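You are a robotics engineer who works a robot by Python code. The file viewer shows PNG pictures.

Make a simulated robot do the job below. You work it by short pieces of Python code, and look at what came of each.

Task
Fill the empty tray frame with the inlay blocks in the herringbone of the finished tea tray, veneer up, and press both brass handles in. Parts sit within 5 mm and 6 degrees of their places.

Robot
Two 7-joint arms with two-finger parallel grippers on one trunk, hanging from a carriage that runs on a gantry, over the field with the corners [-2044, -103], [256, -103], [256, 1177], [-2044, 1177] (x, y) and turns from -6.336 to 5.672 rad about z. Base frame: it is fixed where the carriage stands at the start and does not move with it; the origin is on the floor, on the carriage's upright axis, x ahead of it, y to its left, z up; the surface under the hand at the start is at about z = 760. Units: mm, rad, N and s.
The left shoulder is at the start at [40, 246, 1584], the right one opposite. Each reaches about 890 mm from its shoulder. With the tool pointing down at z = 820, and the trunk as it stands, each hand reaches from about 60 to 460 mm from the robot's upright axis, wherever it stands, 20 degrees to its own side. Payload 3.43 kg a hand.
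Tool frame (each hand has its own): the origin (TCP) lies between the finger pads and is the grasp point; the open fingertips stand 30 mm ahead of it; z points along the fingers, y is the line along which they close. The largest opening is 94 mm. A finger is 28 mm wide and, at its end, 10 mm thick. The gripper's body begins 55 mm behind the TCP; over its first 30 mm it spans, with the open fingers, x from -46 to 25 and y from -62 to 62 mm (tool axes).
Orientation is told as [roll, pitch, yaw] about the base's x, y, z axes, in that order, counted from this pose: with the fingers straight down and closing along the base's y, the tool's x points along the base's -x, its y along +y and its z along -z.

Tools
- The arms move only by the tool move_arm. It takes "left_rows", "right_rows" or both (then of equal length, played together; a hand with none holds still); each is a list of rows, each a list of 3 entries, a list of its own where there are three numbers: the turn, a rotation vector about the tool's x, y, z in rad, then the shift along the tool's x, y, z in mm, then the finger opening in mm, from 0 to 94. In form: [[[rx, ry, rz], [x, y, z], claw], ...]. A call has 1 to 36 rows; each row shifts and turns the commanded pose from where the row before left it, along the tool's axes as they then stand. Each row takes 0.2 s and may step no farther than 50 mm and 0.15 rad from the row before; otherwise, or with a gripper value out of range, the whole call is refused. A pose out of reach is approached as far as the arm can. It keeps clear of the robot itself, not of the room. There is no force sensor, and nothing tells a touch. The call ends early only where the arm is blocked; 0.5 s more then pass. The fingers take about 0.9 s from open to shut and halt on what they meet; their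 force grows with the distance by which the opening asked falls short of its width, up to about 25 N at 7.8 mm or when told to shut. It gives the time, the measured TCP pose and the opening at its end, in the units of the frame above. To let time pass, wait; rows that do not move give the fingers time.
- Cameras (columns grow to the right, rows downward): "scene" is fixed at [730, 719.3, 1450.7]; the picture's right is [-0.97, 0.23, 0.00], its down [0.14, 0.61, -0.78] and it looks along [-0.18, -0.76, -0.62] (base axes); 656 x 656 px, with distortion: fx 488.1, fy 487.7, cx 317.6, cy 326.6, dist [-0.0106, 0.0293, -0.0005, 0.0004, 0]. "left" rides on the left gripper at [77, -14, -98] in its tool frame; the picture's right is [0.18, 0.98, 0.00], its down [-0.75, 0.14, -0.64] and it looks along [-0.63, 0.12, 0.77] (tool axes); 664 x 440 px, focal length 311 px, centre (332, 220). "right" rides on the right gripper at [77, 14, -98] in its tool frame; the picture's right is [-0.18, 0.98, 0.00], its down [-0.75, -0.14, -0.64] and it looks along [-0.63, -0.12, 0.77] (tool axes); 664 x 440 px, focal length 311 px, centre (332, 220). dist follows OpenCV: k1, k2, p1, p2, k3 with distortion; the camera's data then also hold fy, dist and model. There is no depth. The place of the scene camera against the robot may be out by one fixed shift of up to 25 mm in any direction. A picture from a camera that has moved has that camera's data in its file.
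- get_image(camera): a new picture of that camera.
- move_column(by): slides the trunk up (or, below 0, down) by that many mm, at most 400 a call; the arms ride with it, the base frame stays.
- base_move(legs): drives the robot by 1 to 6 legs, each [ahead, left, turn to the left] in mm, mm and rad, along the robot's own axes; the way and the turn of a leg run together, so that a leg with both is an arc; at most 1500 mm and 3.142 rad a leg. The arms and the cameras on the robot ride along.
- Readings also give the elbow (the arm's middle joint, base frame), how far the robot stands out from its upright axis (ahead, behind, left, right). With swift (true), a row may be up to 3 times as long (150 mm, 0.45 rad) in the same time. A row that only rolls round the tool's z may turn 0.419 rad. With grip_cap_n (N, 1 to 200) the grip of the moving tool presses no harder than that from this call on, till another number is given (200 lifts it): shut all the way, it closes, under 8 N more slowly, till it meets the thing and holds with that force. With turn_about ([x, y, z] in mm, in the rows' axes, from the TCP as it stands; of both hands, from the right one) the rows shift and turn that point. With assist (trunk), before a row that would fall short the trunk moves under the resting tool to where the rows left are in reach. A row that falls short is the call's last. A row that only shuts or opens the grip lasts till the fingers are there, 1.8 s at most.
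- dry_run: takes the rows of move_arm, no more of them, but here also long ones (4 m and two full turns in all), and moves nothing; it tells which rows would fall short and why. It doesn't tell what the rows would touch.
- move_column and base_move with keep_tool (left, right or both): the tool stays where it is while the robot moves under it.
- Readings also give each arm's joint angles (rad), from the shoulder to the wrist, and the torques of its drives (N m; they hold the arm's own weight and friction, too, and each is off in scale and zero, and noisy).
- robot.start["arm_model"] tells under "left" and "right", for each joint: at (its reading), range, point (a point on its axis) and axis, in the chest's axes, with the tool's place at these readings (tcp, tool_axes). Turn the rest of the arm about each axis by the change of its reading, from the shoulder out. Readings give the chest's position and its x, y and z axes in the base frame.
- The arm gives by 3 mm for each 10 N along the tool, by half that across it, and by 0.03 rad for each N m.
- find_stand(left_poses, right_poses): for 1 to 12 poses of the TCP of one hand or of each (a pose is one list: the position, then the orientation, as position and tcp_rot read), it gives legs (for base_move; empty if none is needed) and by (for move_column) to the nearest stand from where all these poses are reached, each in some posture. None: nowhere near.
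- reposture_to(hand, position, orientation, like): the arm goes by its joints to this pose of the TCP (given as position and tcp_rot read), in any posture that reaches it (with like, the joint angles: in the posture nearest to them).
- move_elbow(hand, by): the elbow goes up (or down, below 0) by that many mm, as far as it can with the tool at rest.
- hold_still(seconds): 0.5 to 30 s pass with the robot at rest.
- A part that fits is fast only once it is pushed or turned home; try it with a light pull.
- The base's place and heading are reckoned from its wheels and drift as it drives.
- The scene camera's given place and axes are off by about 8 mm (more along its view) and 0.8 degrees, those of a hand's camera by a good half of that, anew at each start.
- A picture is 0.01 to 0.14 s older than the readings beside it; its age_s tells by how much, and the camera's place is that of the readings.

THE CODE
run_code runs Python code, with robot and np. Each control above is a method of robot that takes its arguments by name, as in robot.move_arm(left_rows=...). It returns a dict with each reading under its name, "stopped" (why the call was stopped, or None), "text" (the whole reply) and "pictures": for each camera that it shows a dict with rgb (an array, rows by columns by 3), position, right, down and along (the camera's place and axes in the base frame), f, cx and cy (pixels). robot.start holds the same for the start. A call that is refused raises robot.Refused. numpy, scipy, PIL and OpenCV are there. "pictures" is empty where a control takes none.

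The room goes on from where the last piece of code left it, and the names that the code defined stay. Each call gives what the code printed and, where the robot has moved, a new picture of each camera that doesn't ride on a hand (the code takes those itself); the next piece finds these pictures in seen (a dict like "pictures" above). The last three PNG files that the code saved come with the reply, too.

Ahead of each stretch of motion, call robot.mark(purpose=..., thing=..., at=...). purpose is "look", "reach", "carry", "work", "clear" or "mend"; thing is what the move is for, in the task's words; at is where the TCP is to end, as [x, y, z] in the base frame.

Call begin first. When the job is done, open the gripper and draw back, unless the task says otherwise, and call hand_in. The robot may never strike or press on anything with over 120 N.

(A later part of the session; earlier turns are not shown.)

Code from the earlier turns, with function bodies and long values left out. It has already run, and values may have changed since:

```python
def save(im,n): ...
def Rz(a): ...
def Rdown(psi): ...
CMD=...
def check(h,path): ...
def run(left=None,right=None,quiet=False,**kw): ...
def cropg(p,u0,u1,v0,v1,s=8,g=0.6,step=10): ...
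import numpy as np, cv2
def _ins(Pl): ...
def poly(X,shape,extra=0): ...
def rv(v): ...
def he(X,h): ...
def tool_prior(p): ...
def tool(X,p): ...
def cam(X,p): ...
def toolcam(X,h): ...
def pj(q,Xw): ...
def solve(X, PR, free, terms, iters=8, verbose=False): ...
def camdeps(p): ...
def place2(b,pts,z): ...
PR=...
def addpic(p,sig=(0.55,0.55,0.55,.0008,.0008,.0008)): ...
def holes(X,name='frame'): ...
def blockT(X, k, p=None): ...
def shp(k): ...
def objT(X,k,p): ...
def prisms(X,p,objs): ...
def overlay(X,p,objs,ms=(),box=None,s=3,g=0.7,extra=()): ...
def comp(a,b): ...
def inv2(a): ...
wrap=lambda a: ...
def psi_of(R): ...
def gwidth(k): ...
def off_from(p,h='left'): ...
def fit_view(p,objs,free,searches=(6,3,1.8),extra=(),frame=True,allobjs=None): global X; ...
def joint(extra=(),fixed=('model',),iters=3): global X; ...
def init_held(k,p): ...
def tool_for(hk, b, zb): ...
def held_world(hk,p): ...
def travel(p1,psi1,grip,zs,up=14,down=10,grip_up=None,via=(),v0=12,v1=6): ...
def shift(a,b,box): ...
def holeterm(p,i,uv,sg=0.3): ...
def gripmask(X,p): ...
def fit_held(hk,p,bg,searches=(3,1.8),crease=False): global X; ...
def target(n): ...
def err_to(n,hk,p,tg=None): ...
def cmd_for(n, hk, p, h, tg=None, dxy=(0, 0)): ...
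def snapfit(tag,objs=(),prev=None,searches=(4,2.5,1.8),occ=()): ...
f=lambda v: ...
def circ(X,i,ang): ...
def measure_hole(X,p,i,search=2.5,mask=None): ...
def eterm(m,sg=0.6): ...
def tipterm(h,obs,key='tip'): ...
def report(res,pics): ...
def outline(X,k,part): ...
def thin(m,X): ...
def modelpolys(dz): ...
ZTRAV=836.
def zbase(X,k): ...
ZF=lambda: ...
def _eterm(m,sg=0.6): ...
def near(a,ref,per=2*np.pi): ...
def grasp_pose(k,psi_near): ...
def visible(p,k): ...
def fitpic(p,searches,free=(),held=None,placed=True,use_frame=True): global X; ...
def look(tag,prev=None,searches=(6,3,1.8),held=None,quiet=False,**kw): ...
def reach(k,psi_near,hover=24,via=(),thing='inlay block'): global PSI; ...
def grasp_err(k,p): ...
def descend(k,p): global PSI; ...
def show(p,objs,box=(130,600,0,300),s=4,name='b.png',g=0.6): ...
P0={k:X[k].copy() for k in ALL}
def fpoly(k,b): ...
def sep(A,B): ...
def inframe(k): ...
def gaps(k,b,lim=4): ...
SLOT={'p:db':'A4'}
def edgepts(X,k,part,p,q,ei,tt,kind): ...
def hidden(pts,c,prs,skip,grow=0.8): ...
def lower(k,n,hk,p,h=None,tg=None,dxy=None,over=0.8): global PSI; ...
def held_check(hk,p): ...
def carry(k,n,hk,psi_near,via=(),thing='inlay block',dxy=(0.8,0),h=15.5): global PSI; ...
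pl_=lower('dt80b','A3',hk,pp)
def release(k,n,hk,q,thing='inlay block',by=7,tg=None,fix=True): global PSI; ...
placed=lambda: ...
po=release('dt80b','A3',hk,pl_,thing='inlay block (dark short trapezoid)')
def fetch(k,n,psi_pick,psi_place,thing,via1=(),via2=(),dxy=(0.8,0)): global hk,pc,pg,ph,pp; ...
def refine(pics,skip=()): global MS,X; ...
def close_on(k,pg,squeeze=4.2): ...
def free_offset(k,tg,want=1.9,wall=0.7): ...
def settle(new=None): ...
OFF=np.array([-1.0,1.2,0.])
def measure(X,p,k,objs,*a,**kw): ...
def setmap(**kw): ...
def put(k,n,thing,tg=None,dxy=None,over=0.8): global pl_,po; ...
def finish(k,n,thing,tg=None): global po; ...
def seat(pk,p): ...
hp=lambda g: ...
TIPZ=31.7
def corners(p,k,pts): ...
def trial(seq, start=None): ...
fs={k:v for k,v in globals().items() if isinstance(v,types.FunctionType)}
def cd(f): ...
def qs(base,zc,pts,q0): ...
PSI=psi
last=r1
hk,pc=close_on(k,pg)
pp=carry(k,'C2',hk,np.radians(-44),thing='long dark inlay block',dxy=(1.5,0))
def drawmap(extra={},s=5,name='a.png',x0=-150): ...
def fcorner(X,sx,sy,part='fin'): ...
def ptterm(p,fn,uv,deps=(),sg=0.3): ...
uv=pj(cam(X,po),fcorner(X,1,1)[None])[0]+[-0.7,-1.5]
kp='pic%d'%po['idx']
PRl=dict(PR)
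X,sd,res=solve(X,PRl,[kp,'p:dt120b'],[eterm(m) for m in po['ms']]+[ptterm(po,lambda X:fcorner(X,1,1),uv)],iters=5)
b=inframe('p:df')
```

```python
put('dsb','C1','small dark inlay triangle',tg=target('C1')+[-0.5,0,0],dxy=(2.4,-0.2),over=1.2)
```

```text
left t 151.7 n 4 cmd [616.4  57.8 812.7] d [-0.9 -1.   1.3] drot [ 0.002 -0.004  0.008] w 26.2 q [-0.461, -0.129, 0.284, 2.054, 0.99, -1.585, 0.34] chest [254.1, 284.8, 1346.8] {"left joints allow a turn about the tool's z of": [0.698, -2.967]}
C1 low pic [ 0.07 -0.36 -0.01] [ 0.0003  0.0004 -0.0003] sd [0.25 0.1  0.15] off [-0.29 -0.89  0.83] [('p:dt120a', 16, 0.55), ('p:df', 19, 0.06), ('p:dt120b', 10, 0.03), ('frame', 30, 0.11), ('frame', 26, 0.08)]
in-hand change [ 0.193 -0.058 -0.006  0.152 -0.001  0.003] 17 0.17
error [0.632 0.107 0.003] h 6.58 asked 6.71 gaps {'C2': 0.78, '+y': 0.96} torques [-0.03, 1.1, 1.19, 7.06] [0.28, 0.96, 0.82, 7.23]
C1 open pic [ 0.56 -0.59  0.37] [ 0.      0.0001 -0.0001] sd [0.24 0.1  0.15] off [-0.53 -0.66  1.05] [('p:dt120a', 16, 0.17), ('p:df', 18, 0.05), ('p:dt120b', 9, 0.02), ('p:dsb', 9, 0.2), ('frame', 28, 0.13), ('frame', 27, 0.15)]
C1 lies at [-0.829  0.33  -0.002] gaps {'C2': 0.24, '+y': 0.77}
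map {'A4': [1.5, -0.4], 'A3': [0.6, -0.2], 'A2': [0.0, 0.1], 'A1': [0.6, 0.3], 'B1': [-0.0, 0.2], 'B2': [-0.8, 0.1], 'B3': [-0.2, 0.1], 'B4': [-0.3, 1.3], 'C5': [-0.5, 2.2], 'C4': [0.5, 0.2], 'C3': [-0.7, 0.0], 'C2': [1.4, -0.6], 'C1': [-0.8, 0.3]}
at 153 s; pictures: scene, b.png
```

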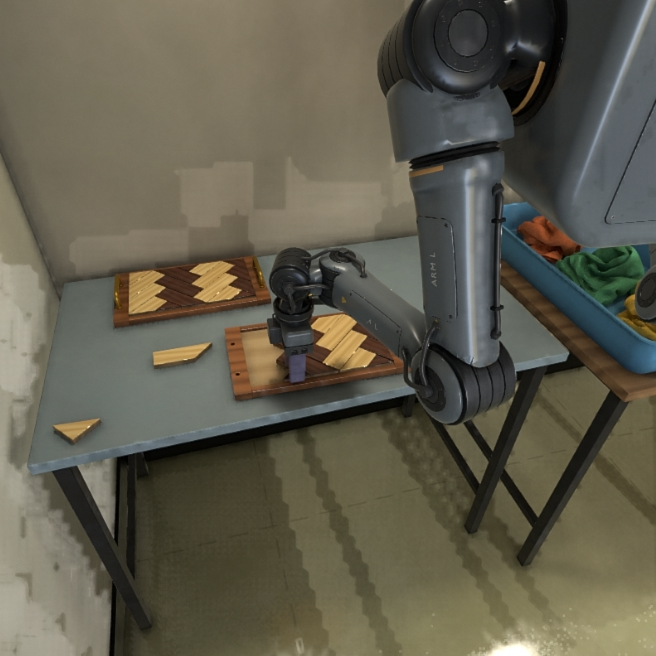

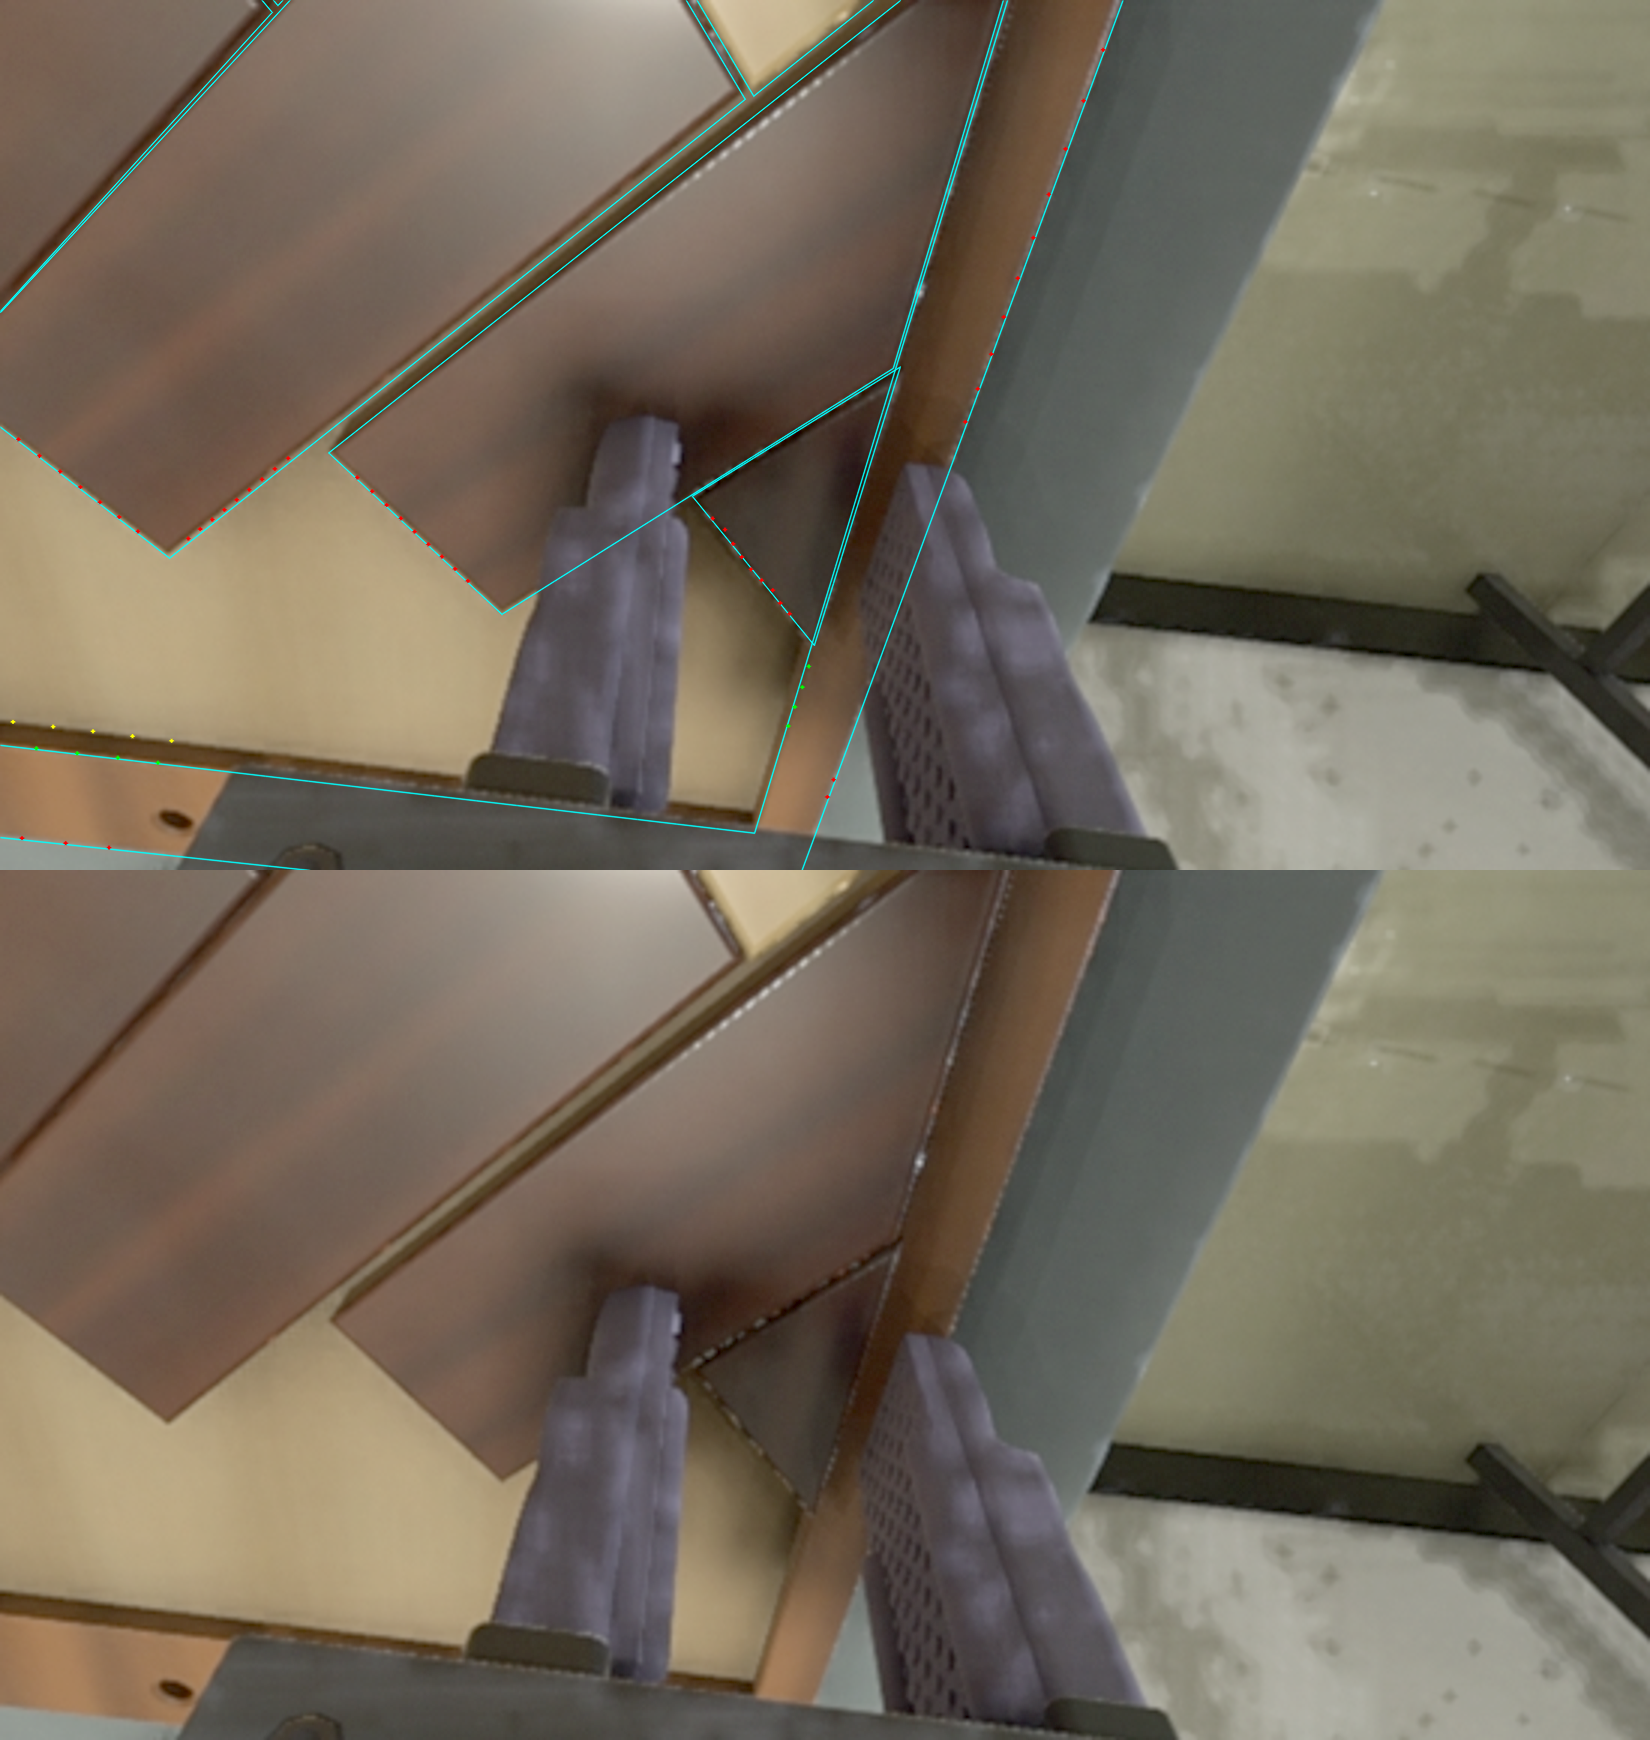

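```python
t1=trial([((286,87),-87,None),((647,46),46,None)]); print(t1)
if 'every row' in t1: v1=v2=()
else:
    t2=trial([((286,87),-87,(450,30)),((647,46),46,(470,20))]); print(t2); assert 'every row' in t2
    v1=[(450,30)]; v2=[(470,20)]
fetch('lt80a','D1',-87,46,'short light inlay block',via1=v1,via2=v2,dxy=(2.0,-0.5))
```

```text
every row is in reach
left t 156.3 n 14 cmd [287.6  84.7 821.5] d [-0.6 -0.7  0.7] drot [0.    0.    0.003] w 58.2 q [-0.178, 0.354, -1.023, 2.023, 0.428, -1.634, 0.745] chest [254.1, 284.7, 1346.2] {"left joints allow a turn about the tool's z of": [4.887, -2.793]}
lt80a hover pic [ 0.1  -1.05  0.03] [-0.     -0.0002  0.0001] sd [0.31 0.21 0.34] off [-0.5  -1.23 -0.21] [('lt80a', 33, 0.14), ('frame', 13, 0.12), ('frame', 19, 0.23)]
block moved in the fit by [0.457 0.395 0.002]
left t 157.4 n 4 cmd [287.6  87.5 797.7] d [-2.3 -1.7  0.8] drot [0.    0.    0.005] w 52.3 q [-0.209, 0.332, -0.998, 1.955, 0.424, -1.566, 0.721] chest [254.1, 284.7, 1346.2] {"left joints allow a turn about the tool's z of": [5.061, -2.967]}
lt80a grasp pic [ 0.71  0.07 -0.27] [ 0.0001 -0.0004 -0.0002] sd [0.32 0.24 0.32] off [-1.07 -1.62  0.02] [('lt80a', 37, 0.13), ('frame', 6, 0.23), ('frame', 18, 0.22)]
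grasp error [ 0.6   0.29 -0.24] 0.0003
left t 158.3 n 1 cmd [287.6  87.5 797.7] d [-2.2 -1.6  0.6] drot [-0.001 -0.     0.005] w 38.1 q [-0.208, 0.332, -0.998, 1.955, 0.424, -1.564, 0.721] chest [254.1, 284.7, 1346.2] {"left joints allow a turn about the tool's z of": [5.061, -2.967]}
lt80a closed pic [0.34 0.34 0.  ] [ 0.0001 -0.      0.0001] sd [0.36 0.25 0.37] off [-1.39 -1.27  0.17] [('lt80a', 23, 0.07), ('frame', 7, 0.12), ('frame', 20, 0.18)]
prior [ 0.557 -0.     3.14  26.607  0.     0.   ]
held:lt80a [ 0.828  0.05   3.136 26.128  0.    -0.   ] [0.116 0.086 0.003 0.227 0.001 0.001] 37 0.27
depth 5.57 width 38.1
left t 162.8 n 20 cmd [650.9  44.7 822.2] d [-1.  -0.7  1.6] drot [0.004 0.001 0.003] w 38.1 q [-0.403, -0.016, 0.302, 2.005, 1.131, -1.682, 1.009] chest [254.1, 284.7, 1346.1] {"left joints allow a turn about the tool's z of": [1.745, -2.094]}
D1 hover pic [ 0.09 -0.3  -0.19] [ 0.0003  0.0005 -0.0004] sd [0.16 0.11 0.16] off [-0.65 -0.8   0.43] [('lt120b', 10, 0.12), ('p:dt120b', 11, 0.16), ('p:dsb', 5, 0.26), ('frame', 28, 0.08), ('frame', 33, 0.19), ('hole', 12, 0.13), ('hole', 12, 0.13)]
in-hand change [-0.315  0.159 -0.002 -0.163  0.001  0.007] 35 0.18
error to place [ 3.042 -2.155  0.004] 15.73 [-0.0001 -0.0041  1.    ] gaps there {'C2': 1.27, 'C1': 2.02, '+x': 2.93, '+y': 1.15}
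at 163 s; pictures: scene, a.png, b.png
```

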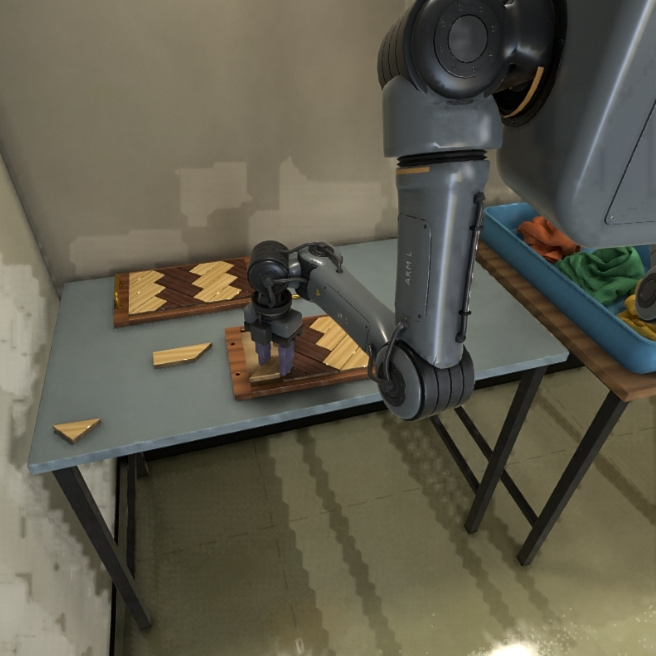

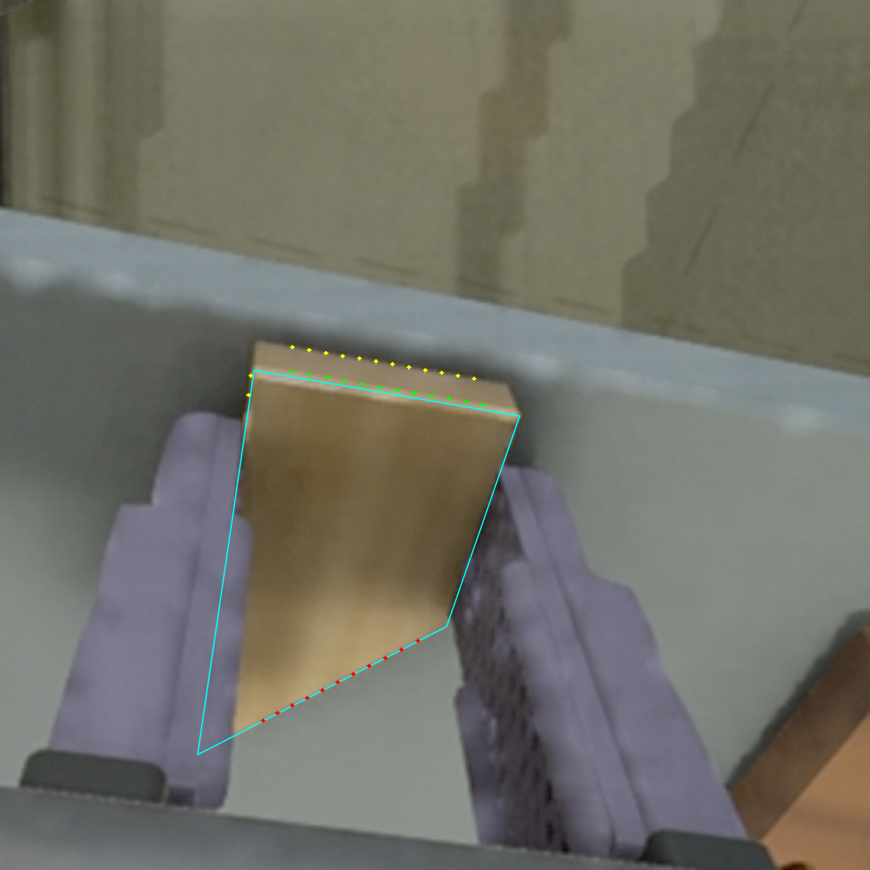

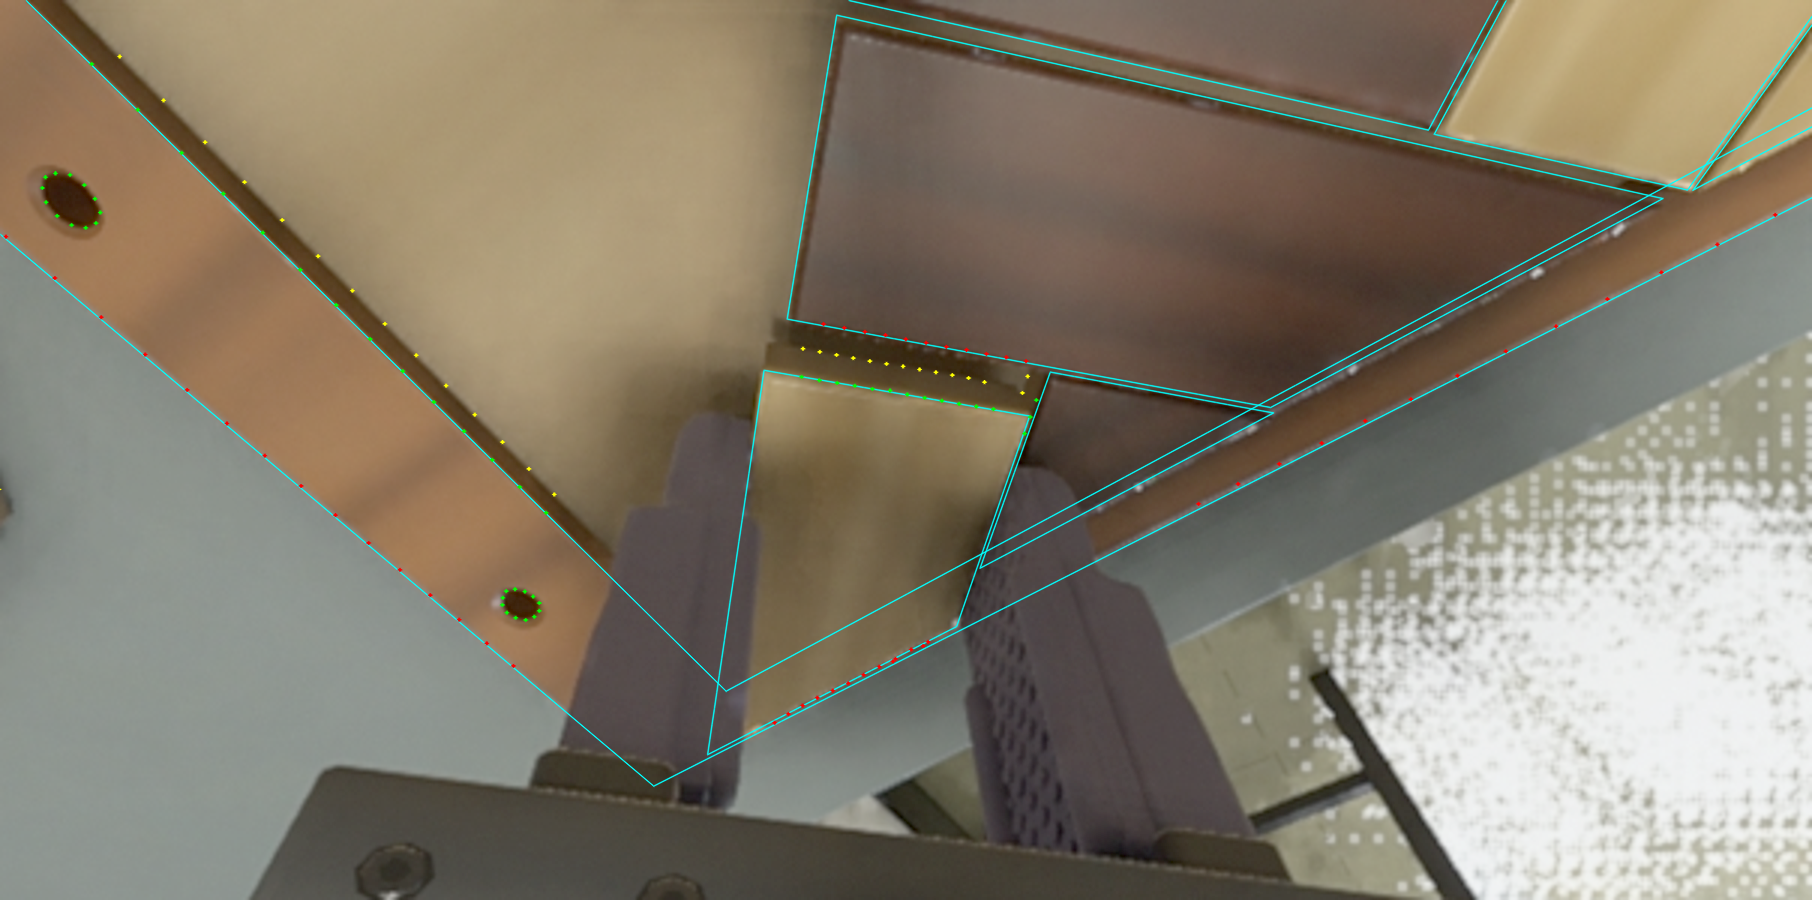

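```python
put('lt80a','D1','short light inlay block',tg=target('D1')+[-0.6,0.1,0],dxy=(2.0,-0.2),over=1.1)
```

```text
left t 163.9 n 4 cmd [647.2  46.9 813.2] d [ 0.3 -0.6  0.6] drot [ 0.002 -0.001  0.004] w 38.1 q [-0.386, -0.063, 0.33, 1.983, 1.131, -1.641, 0.962] chest [254.2, 284.8, 1346.2] {"left joints allow a turn about the tool's z of": [1.396, -2.094]}
D1 low pic [ 0.39 -0.05 -0.15] [0.0004 0.0003 0.0002] sd [0.15 0.11 0.15] off [ 0.27 -0.41  0.11] [('lt120b', 9, 0.14), ('frame', 32, 0.1), ('frame', 34, 0.17), ('hole', 12, 0.26), ('hole', 12, 0.12)]
in-hand change [-0.578  0.028 -0.001 -0.039 -0.     0.001] 23 0.04
error [0.939 0.343 0.002] h 6.35 asked 6.67 gaps {'C2': 1.78, 'C1': 1.91, '+x': 2.65, '+y': 0.59} torques [0.73, 2.67, 1.21, 7.09] [0.81, 1.85, 0.87, 7.13]
D1 open pic [ 0.56 -0.75  0.21] [0.0002 0.0001 0.0007] sd [0.17 0.11 0.15] off [ 0.02 -0.57  0.66] [('lt120b', 9, 0.06), ('p:dt120b', 12, 0.1), ('frame', 30, 0.09), ('frame', 37, 0.19), ('hole', 12, 0.14)]
D1 lies at [-0.6  0.1  0. ] gaps {'C2': 0.92, 'C1': 1.52, '+x': 3.53, '+y': 1.05}
map {'A4': [1.5, -0.4], 'A3': [0.6, -0.2], 'A2': [0.0, 0.1], 'A1': [0.6, 0.3], 'B1': [-0.0, 0.2], 'B2': [-0.8, 0.1], 'B3': [-0.2, 0.1], 'B4': [-0.3, 1.3], 'C5': [-0.5, 2.2], 'C4': [0.5, 0.2], 'C3': [-0.7, 0.0], 'C2': [0.7, -0.6], 'C1': [-0.8, 0.3], 'D1': [-0.6, 0.1]}
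at 165 s; pictures: scene, b.png
```

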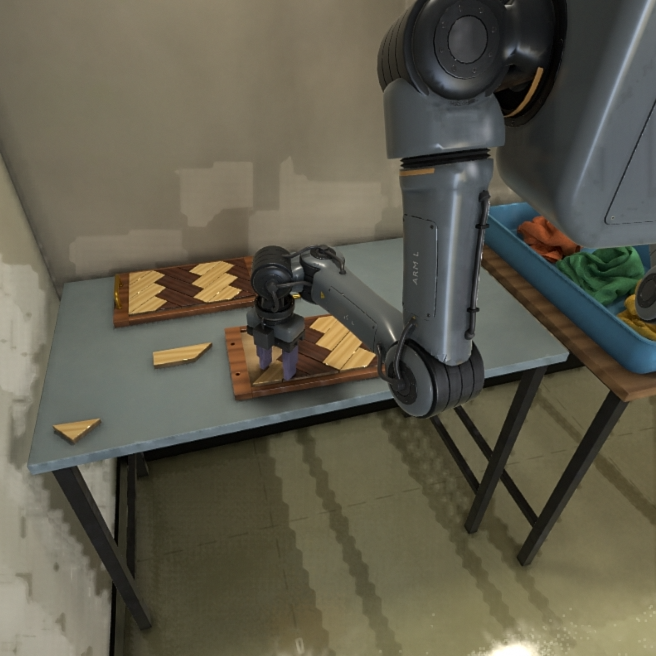

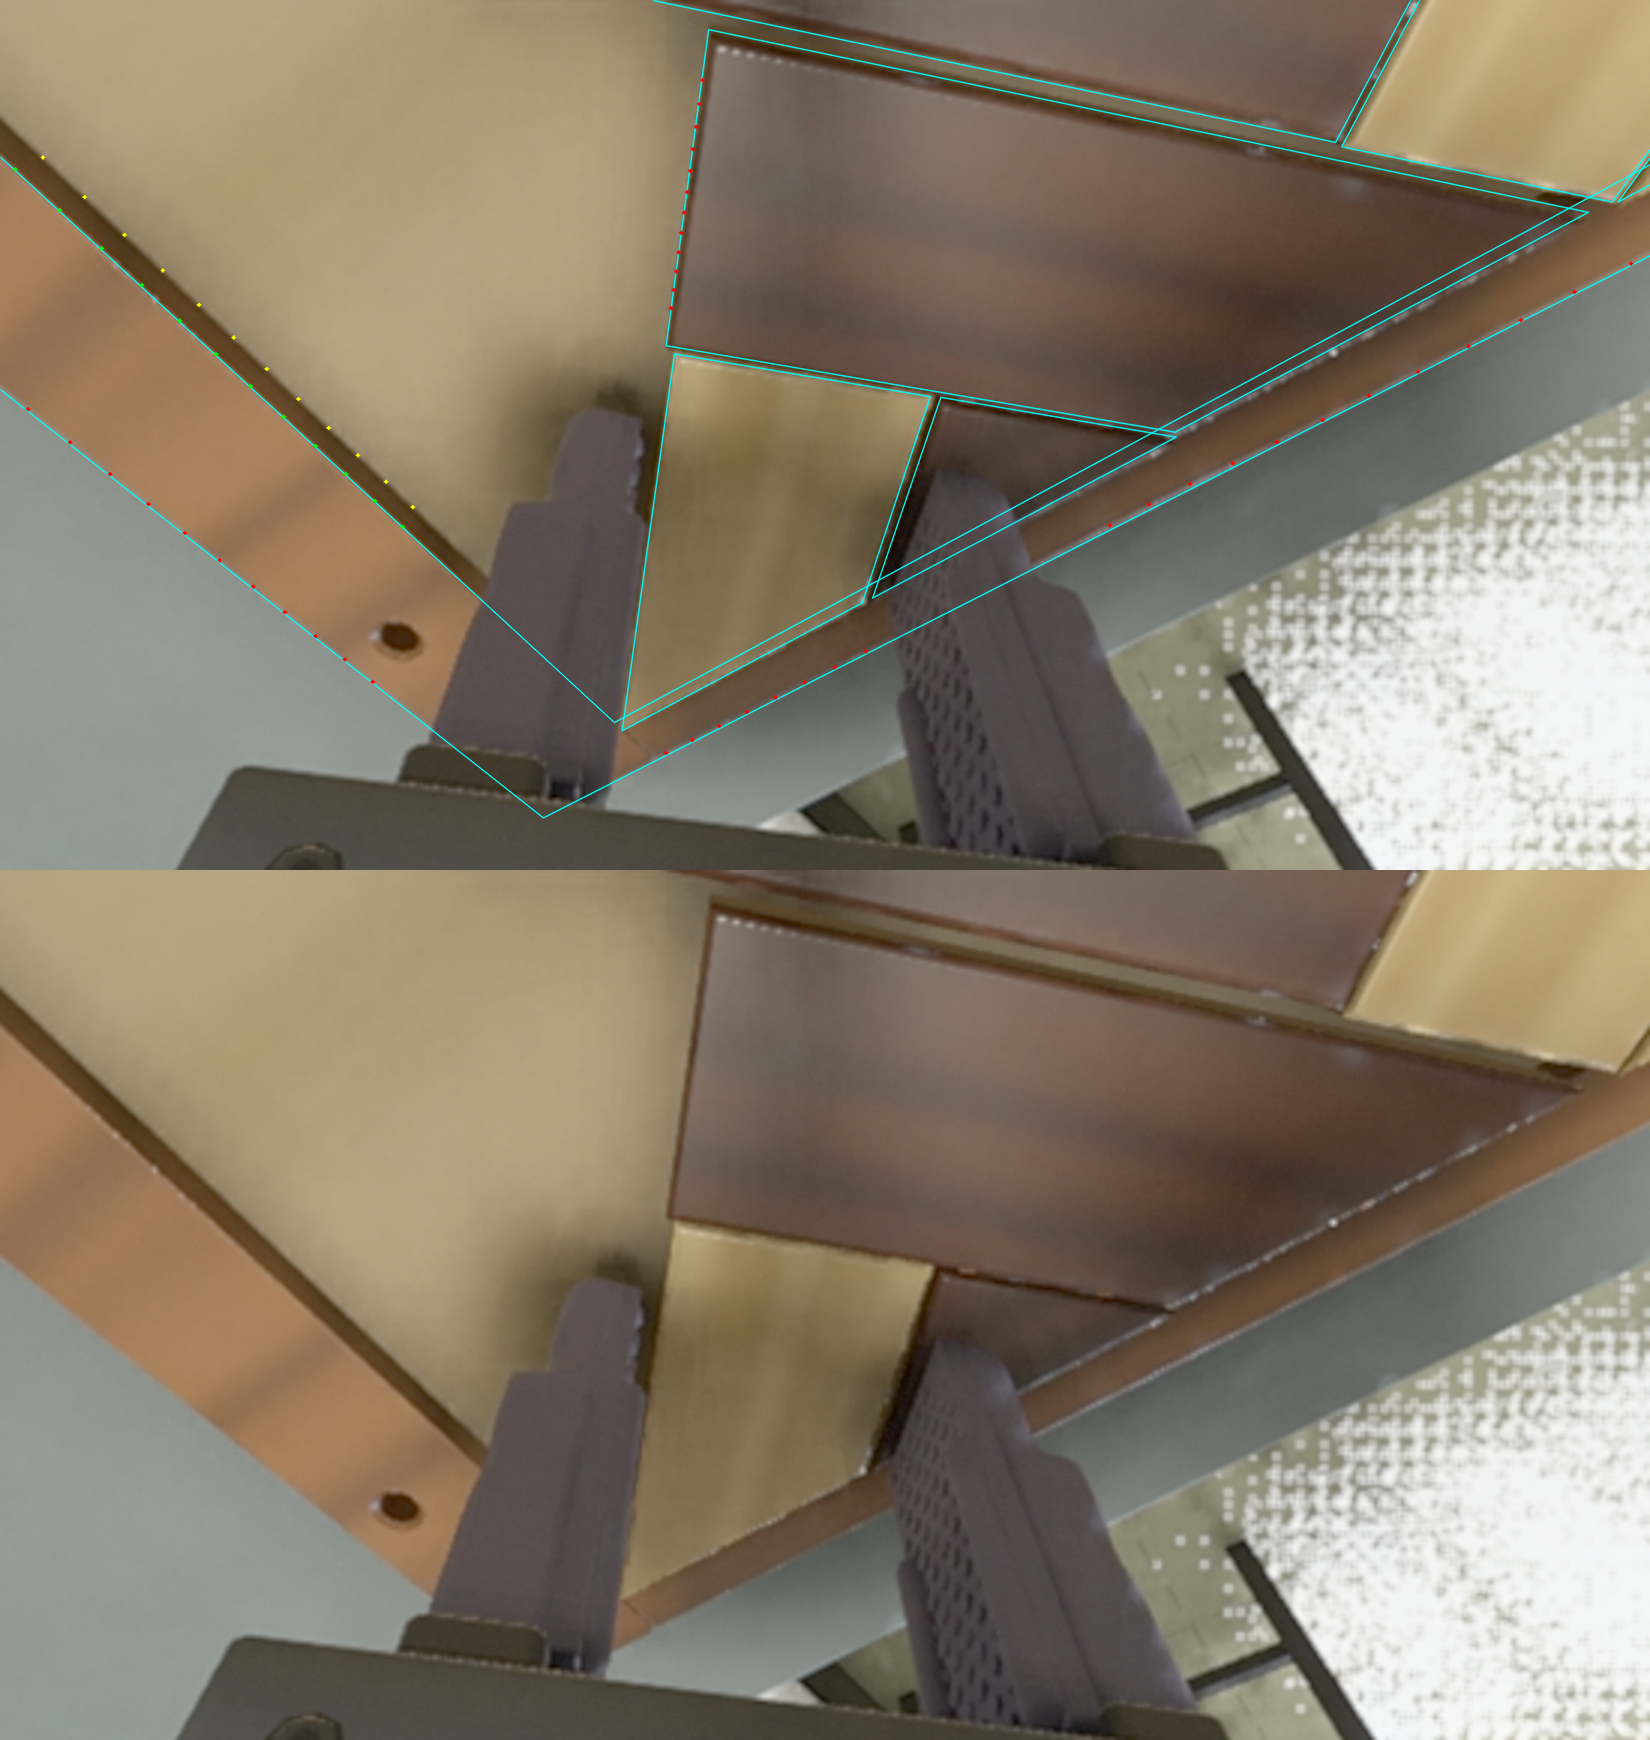

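```python
t1=trial([((153,-222),-61,None),((667,6),46,None)]); print(t1); assert 'every row' in t1
fetch('lt120a','D2',-61,46,'long light inlay block',dxy=(1.5,-0.5))
```

```text
left hand would fall short: row 2 (row 2: the arm would meet the robot's body; short by 87.0 mm and 0.279 rad; another posture of the arm reaches the last pose; with assist the robot looks for a place from which the rows are in reach)
Traceback (most recent call last):
  File "code87", line 1, in <module>
    t1=trial([((153,-222),-61,None),((667,6),46,None)]); print(t1); assert 'every row' in t1
                                                                           ^^^^^^^^^^^^^^^^^
AssertionError
at 165 s; pictures: scene
```

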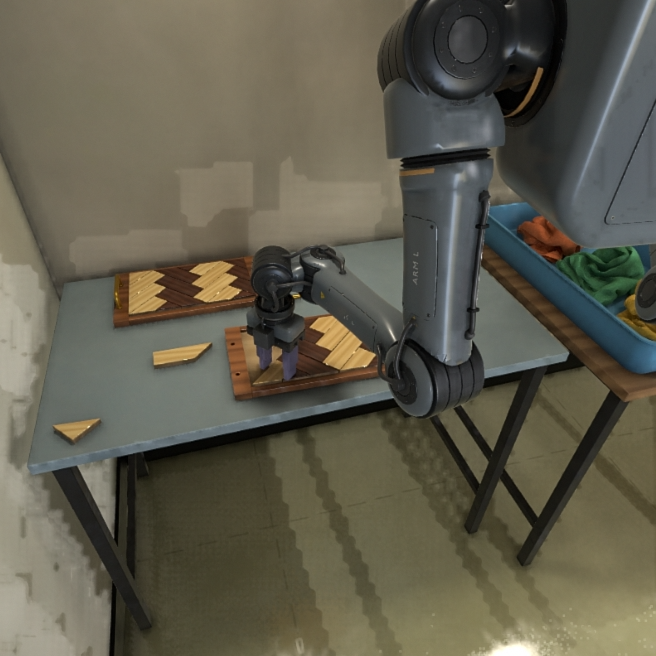

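```python
k='lt120a'; g,psi=grasp_pose(k,np.radians(-61)); wd=gwidth(k)[0]
for via in [(),[(330,-20)],[(250,-40)],[(400,-200)],[(300,40)],[(200,-20)]]:
    path=travel(g+[0,0,24]-OFF,psi,wd+17,ZTRAV,via=via,v1=10)
    print(via,len(path),check('left',path+[(g-OFF,Rdown(psi),wd+13),(g-OFF+[0,0,38],Rdown(psi),wd)]))
print(last['left_joint angles'])
```

```text
() 17 every row is in reach
[(330, -20)] 17 left hand would fall short: row 14, 15, 16 (row 14: the arm would meet the robot's body; short by 28.0 mm and 0.087 rad; another posture of the arm reaches the last pose; with assist the robot looks for a place from which the rows are in reach)
[(250, -40)] 17 left hand would fall short: row 14, 15, 16 (row 14: the arm would meet the robot's body; short by 34.0 mm and 0.105 rad; another posture of the arm reaches the last pose; with assist the robot looks for a place from which the rows are in reach)
[(400, -200)] 17 every row is in reach
[(300, 40)] 18 left hand would fall short: row 15, 16, 17 (row 15: the arm would meet the robot's body; short by 33.0 mm and 0.087 rad; another posture of the arm reaches the last pose; with assist the robot looks for a place from which the rows are in reach)
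[(200, -20)] 18 left hand would fall short: row 14, 15, 16, 17 (row 14: the arm would meet the robot's body; short by 7.0 mm and 0.017 rad; another posture of the arm reaches the last pose; with assist the robot looks for a place from which the rows are in reach)
[-0.387, -0.059, 0.323, 1.984, 1.129, -1.642, 0.962]
at 165 s; pictures: scene
```

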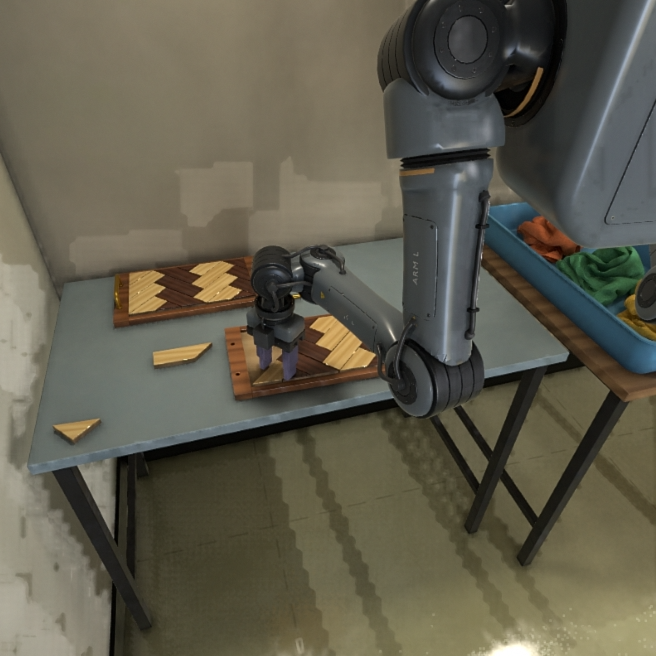

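```python
path=travel(g+[0,0,24]-OFF,psi,wd+17,ZTRAV,via=[(410,-130)],v1=10)
t1=check('left',path+[(g-OFF,Rdown(psi),wd+13),(g-OFF+[0,0,38],Rdown(psi),wd),(np.array([667,6,836.]),Rdown(0.8),wd),(np.array([667,6,812.]),Rdown(0.8),wd)]); print(t1); assert 'every row' in t1
fetch('lt120a','D2',-61,46,'long light inlay block',via1=[(410,-130)],dxy=(1.5,-0.5))
```

```text
every row is in reach
left t 169.8 n 17 cmd [ 154.4 -224.1  821.5] d [ 1.2 -2.  -1.2] drot [ 0.002 -0.006  0.006] w 55.2 q [0.588, -0.276, -0.504, 0.787, -0.452, -1.414, 1.585] chest [254.1, 284.6, 1346.7] {"left joints allow a turn about the tool's z of": [5.411, 0.0]}
lt120a hover pic [-1.1   0.23 -0.45] [0.     0.0001 0.0002] sd [0.49 0.5  0.48] off [-0.15 -1.9  -1.59] [('lt120a', 41, 0.07)]
block moved in the fit by [ 0.431 -0.091 -0.003]
left t 171.0 n 3 cmd [ 154.  -221.1  799.1] d [-0.4 -1.1 -0.3] drot [ 0.    -0.004  0.003] w 51.3 q [0.607, -0.281, -0.539, 0.693, -0.415, -1.333, 1.557] chest [254.2, 284.7, 1346.7] {"left joints allow a turn about the tool's z of": [5.236, -0.175]}
lt120a grasp pic [-0.5  -0.11 -0.81] [ 0.0001  0.0001 -0.    ] sd [0.43 0.43 0.2 ] off [-0.45 -1.7  -1.63] [('lt120a', 58, 0.09)]
grasp error [ 0.49 -0.15  0.04] 0.0039
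left t 172.0 n 1 cmd [ 154.  -221.1  799.1] d [-0.3 -1.1 -0.5] drot [ 0.002 -0.004  0.003] w 38.5 q [0.607, -0.281, -0.539, 0.693, -0.415, -1.333, 1.557] chest [254.1, 284.7, 1346.7] {"left joints allow a turn about the tool's z of": [5.236, -0.175]}
lt120a closed pic [-0.54 -0.26 -0.74] [ 0.0001  0.0001 -0.0001] sd [0.43 0.43 0.23] off [-0.41 -1.75 -1.81] [('lt120a', 40, 0.07)]
prior [ 0.413  0.    -0.002 26.173  0.     0.   ]
held:lt120a [ 0.358  0.056 -0.003 26.021  0.     0.   ] [0.061 0.05  0.001 0.171 0.001 0.001] 63 0.12
depth 5.68 width 38.5
left t 175.9 n 17 cmd [668.8   6.3 822.1] d [ 0.7 -0.3  0.8] drot [ 0.001 -0.003  0.005] w 38.5 q [-0.241, -0.222, 0.714, 1.974, -0.105, -1.648, 1.789] chest [254.2, 284.8, 1346.1] {"left joints allow a turn about the tool's z of": [0.0, -2.094]}
D2 hover pic [ 0.11  0.01 -0.41] [ 0.0009  0.0014 -0.0005] sd [0.13 0.12 0.15] off [ 0.91 -0.5  -0.16] [('lt120b', 50, 0.16), ('p:df', 9, 0.03), ('p:lt80a', 4, 0.06), ('frame', 22, 0.1), ('frame', 28, 0.19), ('hole', 12, 0.29)]
in-hand change [-0.102  0.198  0.    -0.2   -0.003 -0.006] 51 0.08
error to place [ 4.133 -1.931  0.005] 15.14 [-0.001  -0.0026  1.    ] gaps there {'C3': 1.94, 'C2': 0.35, 'D1': 1.66, '+x': 2.08, '+y': 2.0}
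at 176 s; pictures: scene, a.png, b.png
```

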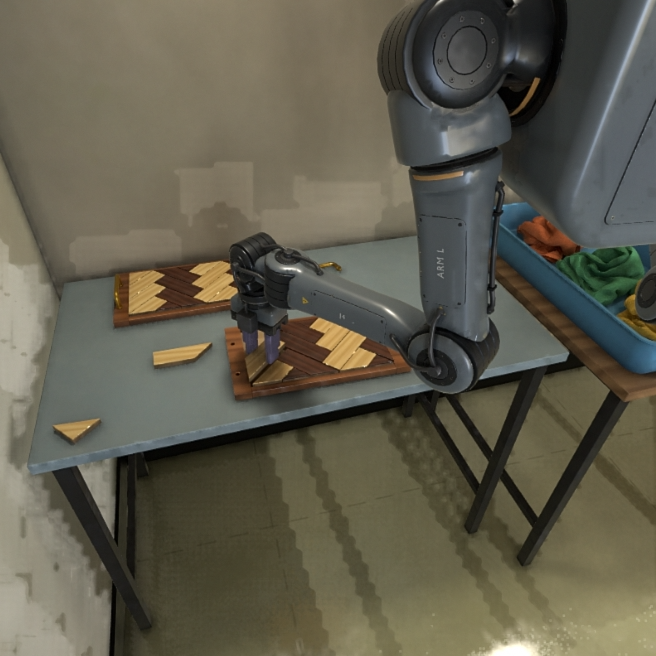

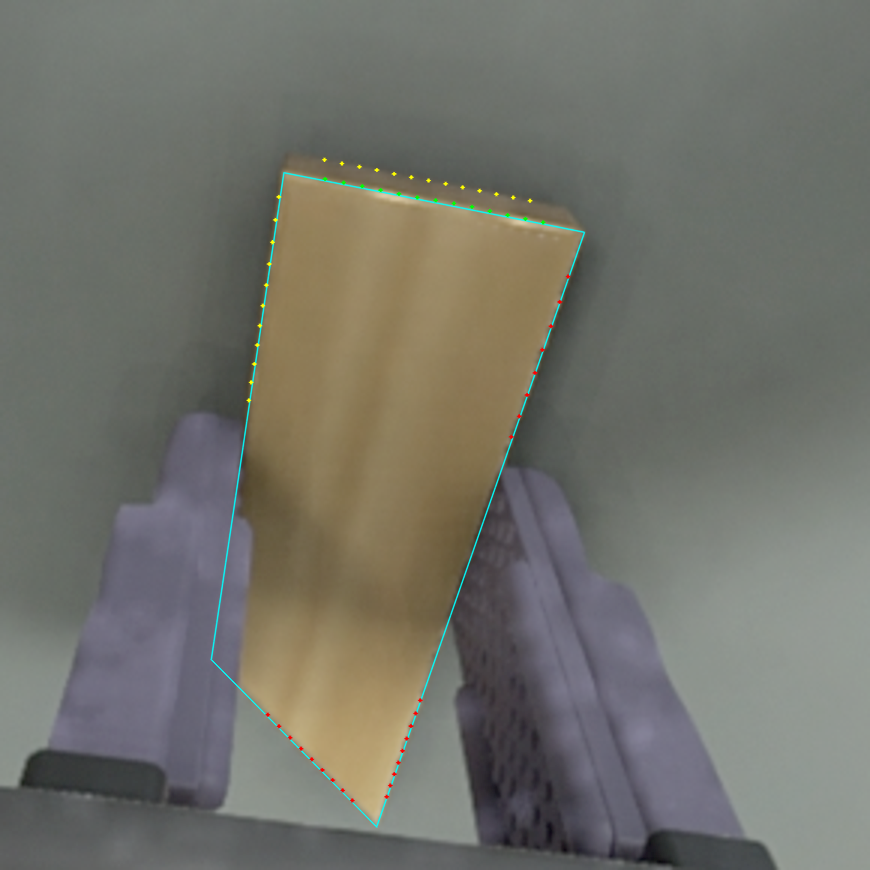

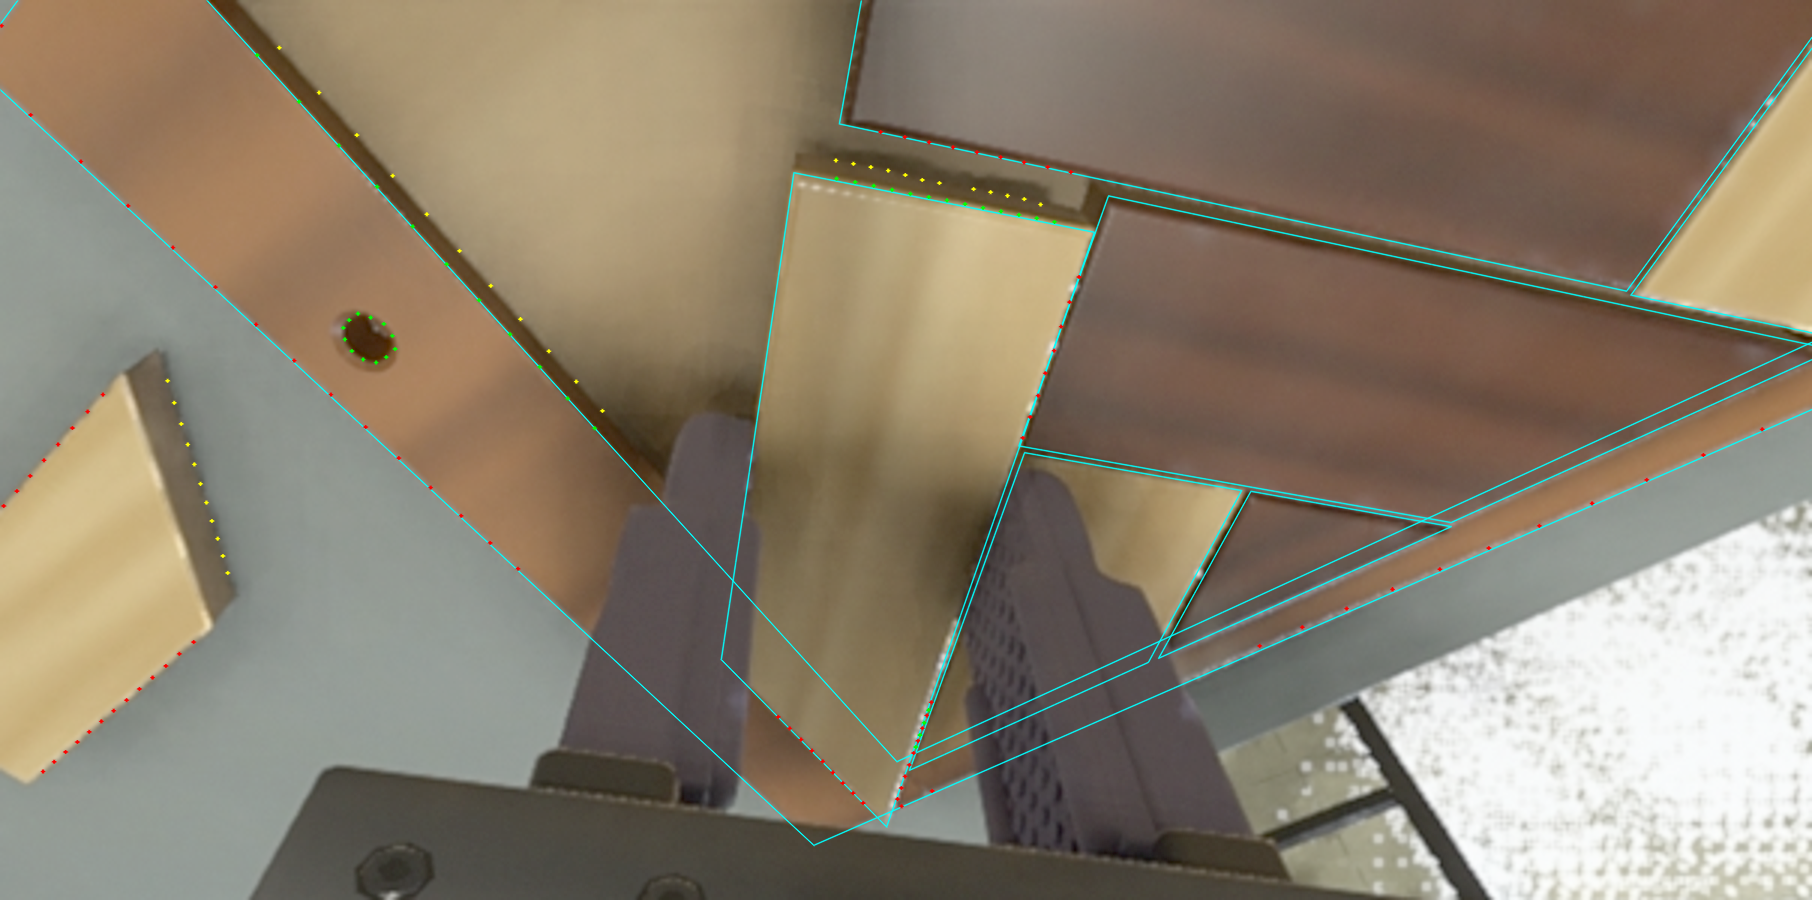

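```python
def lower2(k,n,hk,p,tg,dxy,over=1.1):
    global PSI
    h=TIPZ-X[hk][3]+over; f=lambda h_,d:cmd_for(n,hk,p,h_,tg,d); d=np.array(dxy,float)
    print('way in gaps',gaps(k,tg+[d[0],d[1],0]))
    r=run([f(12.8,d),f(9.0,d),f(8.2,0.2*d),f(h,(0,0))]); PSI=near(psi_of(CMD['left'][1]),PSI)
    q=look(n+' low',prev=p,held=hk,searches=(2.5,1.8)); held_check(hk,q); e=err_to(n,hk,q,tg)
    print('error',e[0].round(3),'h',round(e[1],2),'asked',round(h,2),'gaps',gaps(k,tg+e[0]),'torques',p['read']['left_joint torques'][:4],r['left_joint torques'][:4]); return q
def put2(k,n,thing,tg,dxy,over=1.1):
    global pl_
    pl_=lower2(k,n,hk,pp,tg,dxy,over); e,h,_=err_to(n,hk,pl_,tg); ch=pl_['hfit']-pp['hfit']
    if np.hypot(e[0],e[1])>1.6 or abs(h-(TIPZ-X[hk][3]+over))>0.9 or np.abs(ch[:4]).max()>0.9 or np.abs(ch[4:]).max()>0.015 or min(v for o,v in gaps(k,tg+e,9).items() if o[0] in '+-')<0.2:
        show(pl_,[hk]+placed()+['frame']); raise RuntimeError('check before letting go: %s'%ch.round(3))
    finish(k,n,thing,tg)
put2('lt120a','D2','long light inlay block',target('D2')+[0,0.1,0],(2.4,-1.2))
```

```text
way in gaps {'C3': 2.86, 'C2': 2.82, '+x': -0.32, '+y': 3.1}
left t 176.9 n 4 cmd [664.6   8.3 813.7] d [-0.7 -2.   0.1] drot [0.001 0.001 0.002] w 38.5 q [-0.253, -0.225, 0.7, 1.96, -0.105, -1.623, 1.792] chest [254.2, 284.7, 1346.1] {"left joints allow a turn about the tool's z of": [0.175, -2.094]}
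D2 low pic [ 0.35 -0.05 -0.  ] [ 0.0009  0.001  -0.0006] sd [0.14 0.11 0.14] off [ 0.2  -1.19 -0.15] [('lt120b', 47, 0.09), ('frame', 24, 0.07), ('frame', 28, 0.14), ('hole', 12, 0.29)]
in-hand change [-0.103  0.147 -0.001 -0.213 -0.001 -0.005] 39 0.05
error [-0.762 -0.704 -0.004] h 6.79 asked 6.78 gaps {'C3': 0.94, 'C2': 0.15, 'D1': 1.52, '+x': 2.62, '+y': 2.73} torques [2.41, 1.77, 0.06, 7.4] [2.2, 2.02, 0.07, 7.45]
D2 open pic [-0.3   0.6   0.55] [ 0.0009  0.0015 -0.0006] sd [0.14 0.12 0.15] off [ 0.66 -0.93  0.55] [('lt120b', 46, 0.13), ('frame', 22, 0.1), ('frame', 26, 0.15), ('hole', 12, 0.15)]
D2 lies at [-0.   0.1  0. ] gaps {'C3': 2.01, 'C2': 0.28, 'D1': 1.59, '+x': 2.08, '+y': 1.9}
map {'A4': [1.5, -0.4], 'A3': [0.6, -0.2], 'A2': [0.0, 0.1], 'A1': [0.6, 0.3], 'B1': [-0.0, 0.2], 'B2': [-0.8, 0.1], 'B3': [-0.2, 0.1], 'B4': [-0.3, 1.3], 'C5': [-0.5, 2.2], 'C4': [0.5, 0.2], 'C3': [-0.7, -0.0], 'C2': [0.7, -0.6], 'C1': [-0.8, 0.3], 'D1': [-0.6, 0.1], 'D2': [-0.0, 0.1]}
at 178 s; pictures: scene, b.png
```

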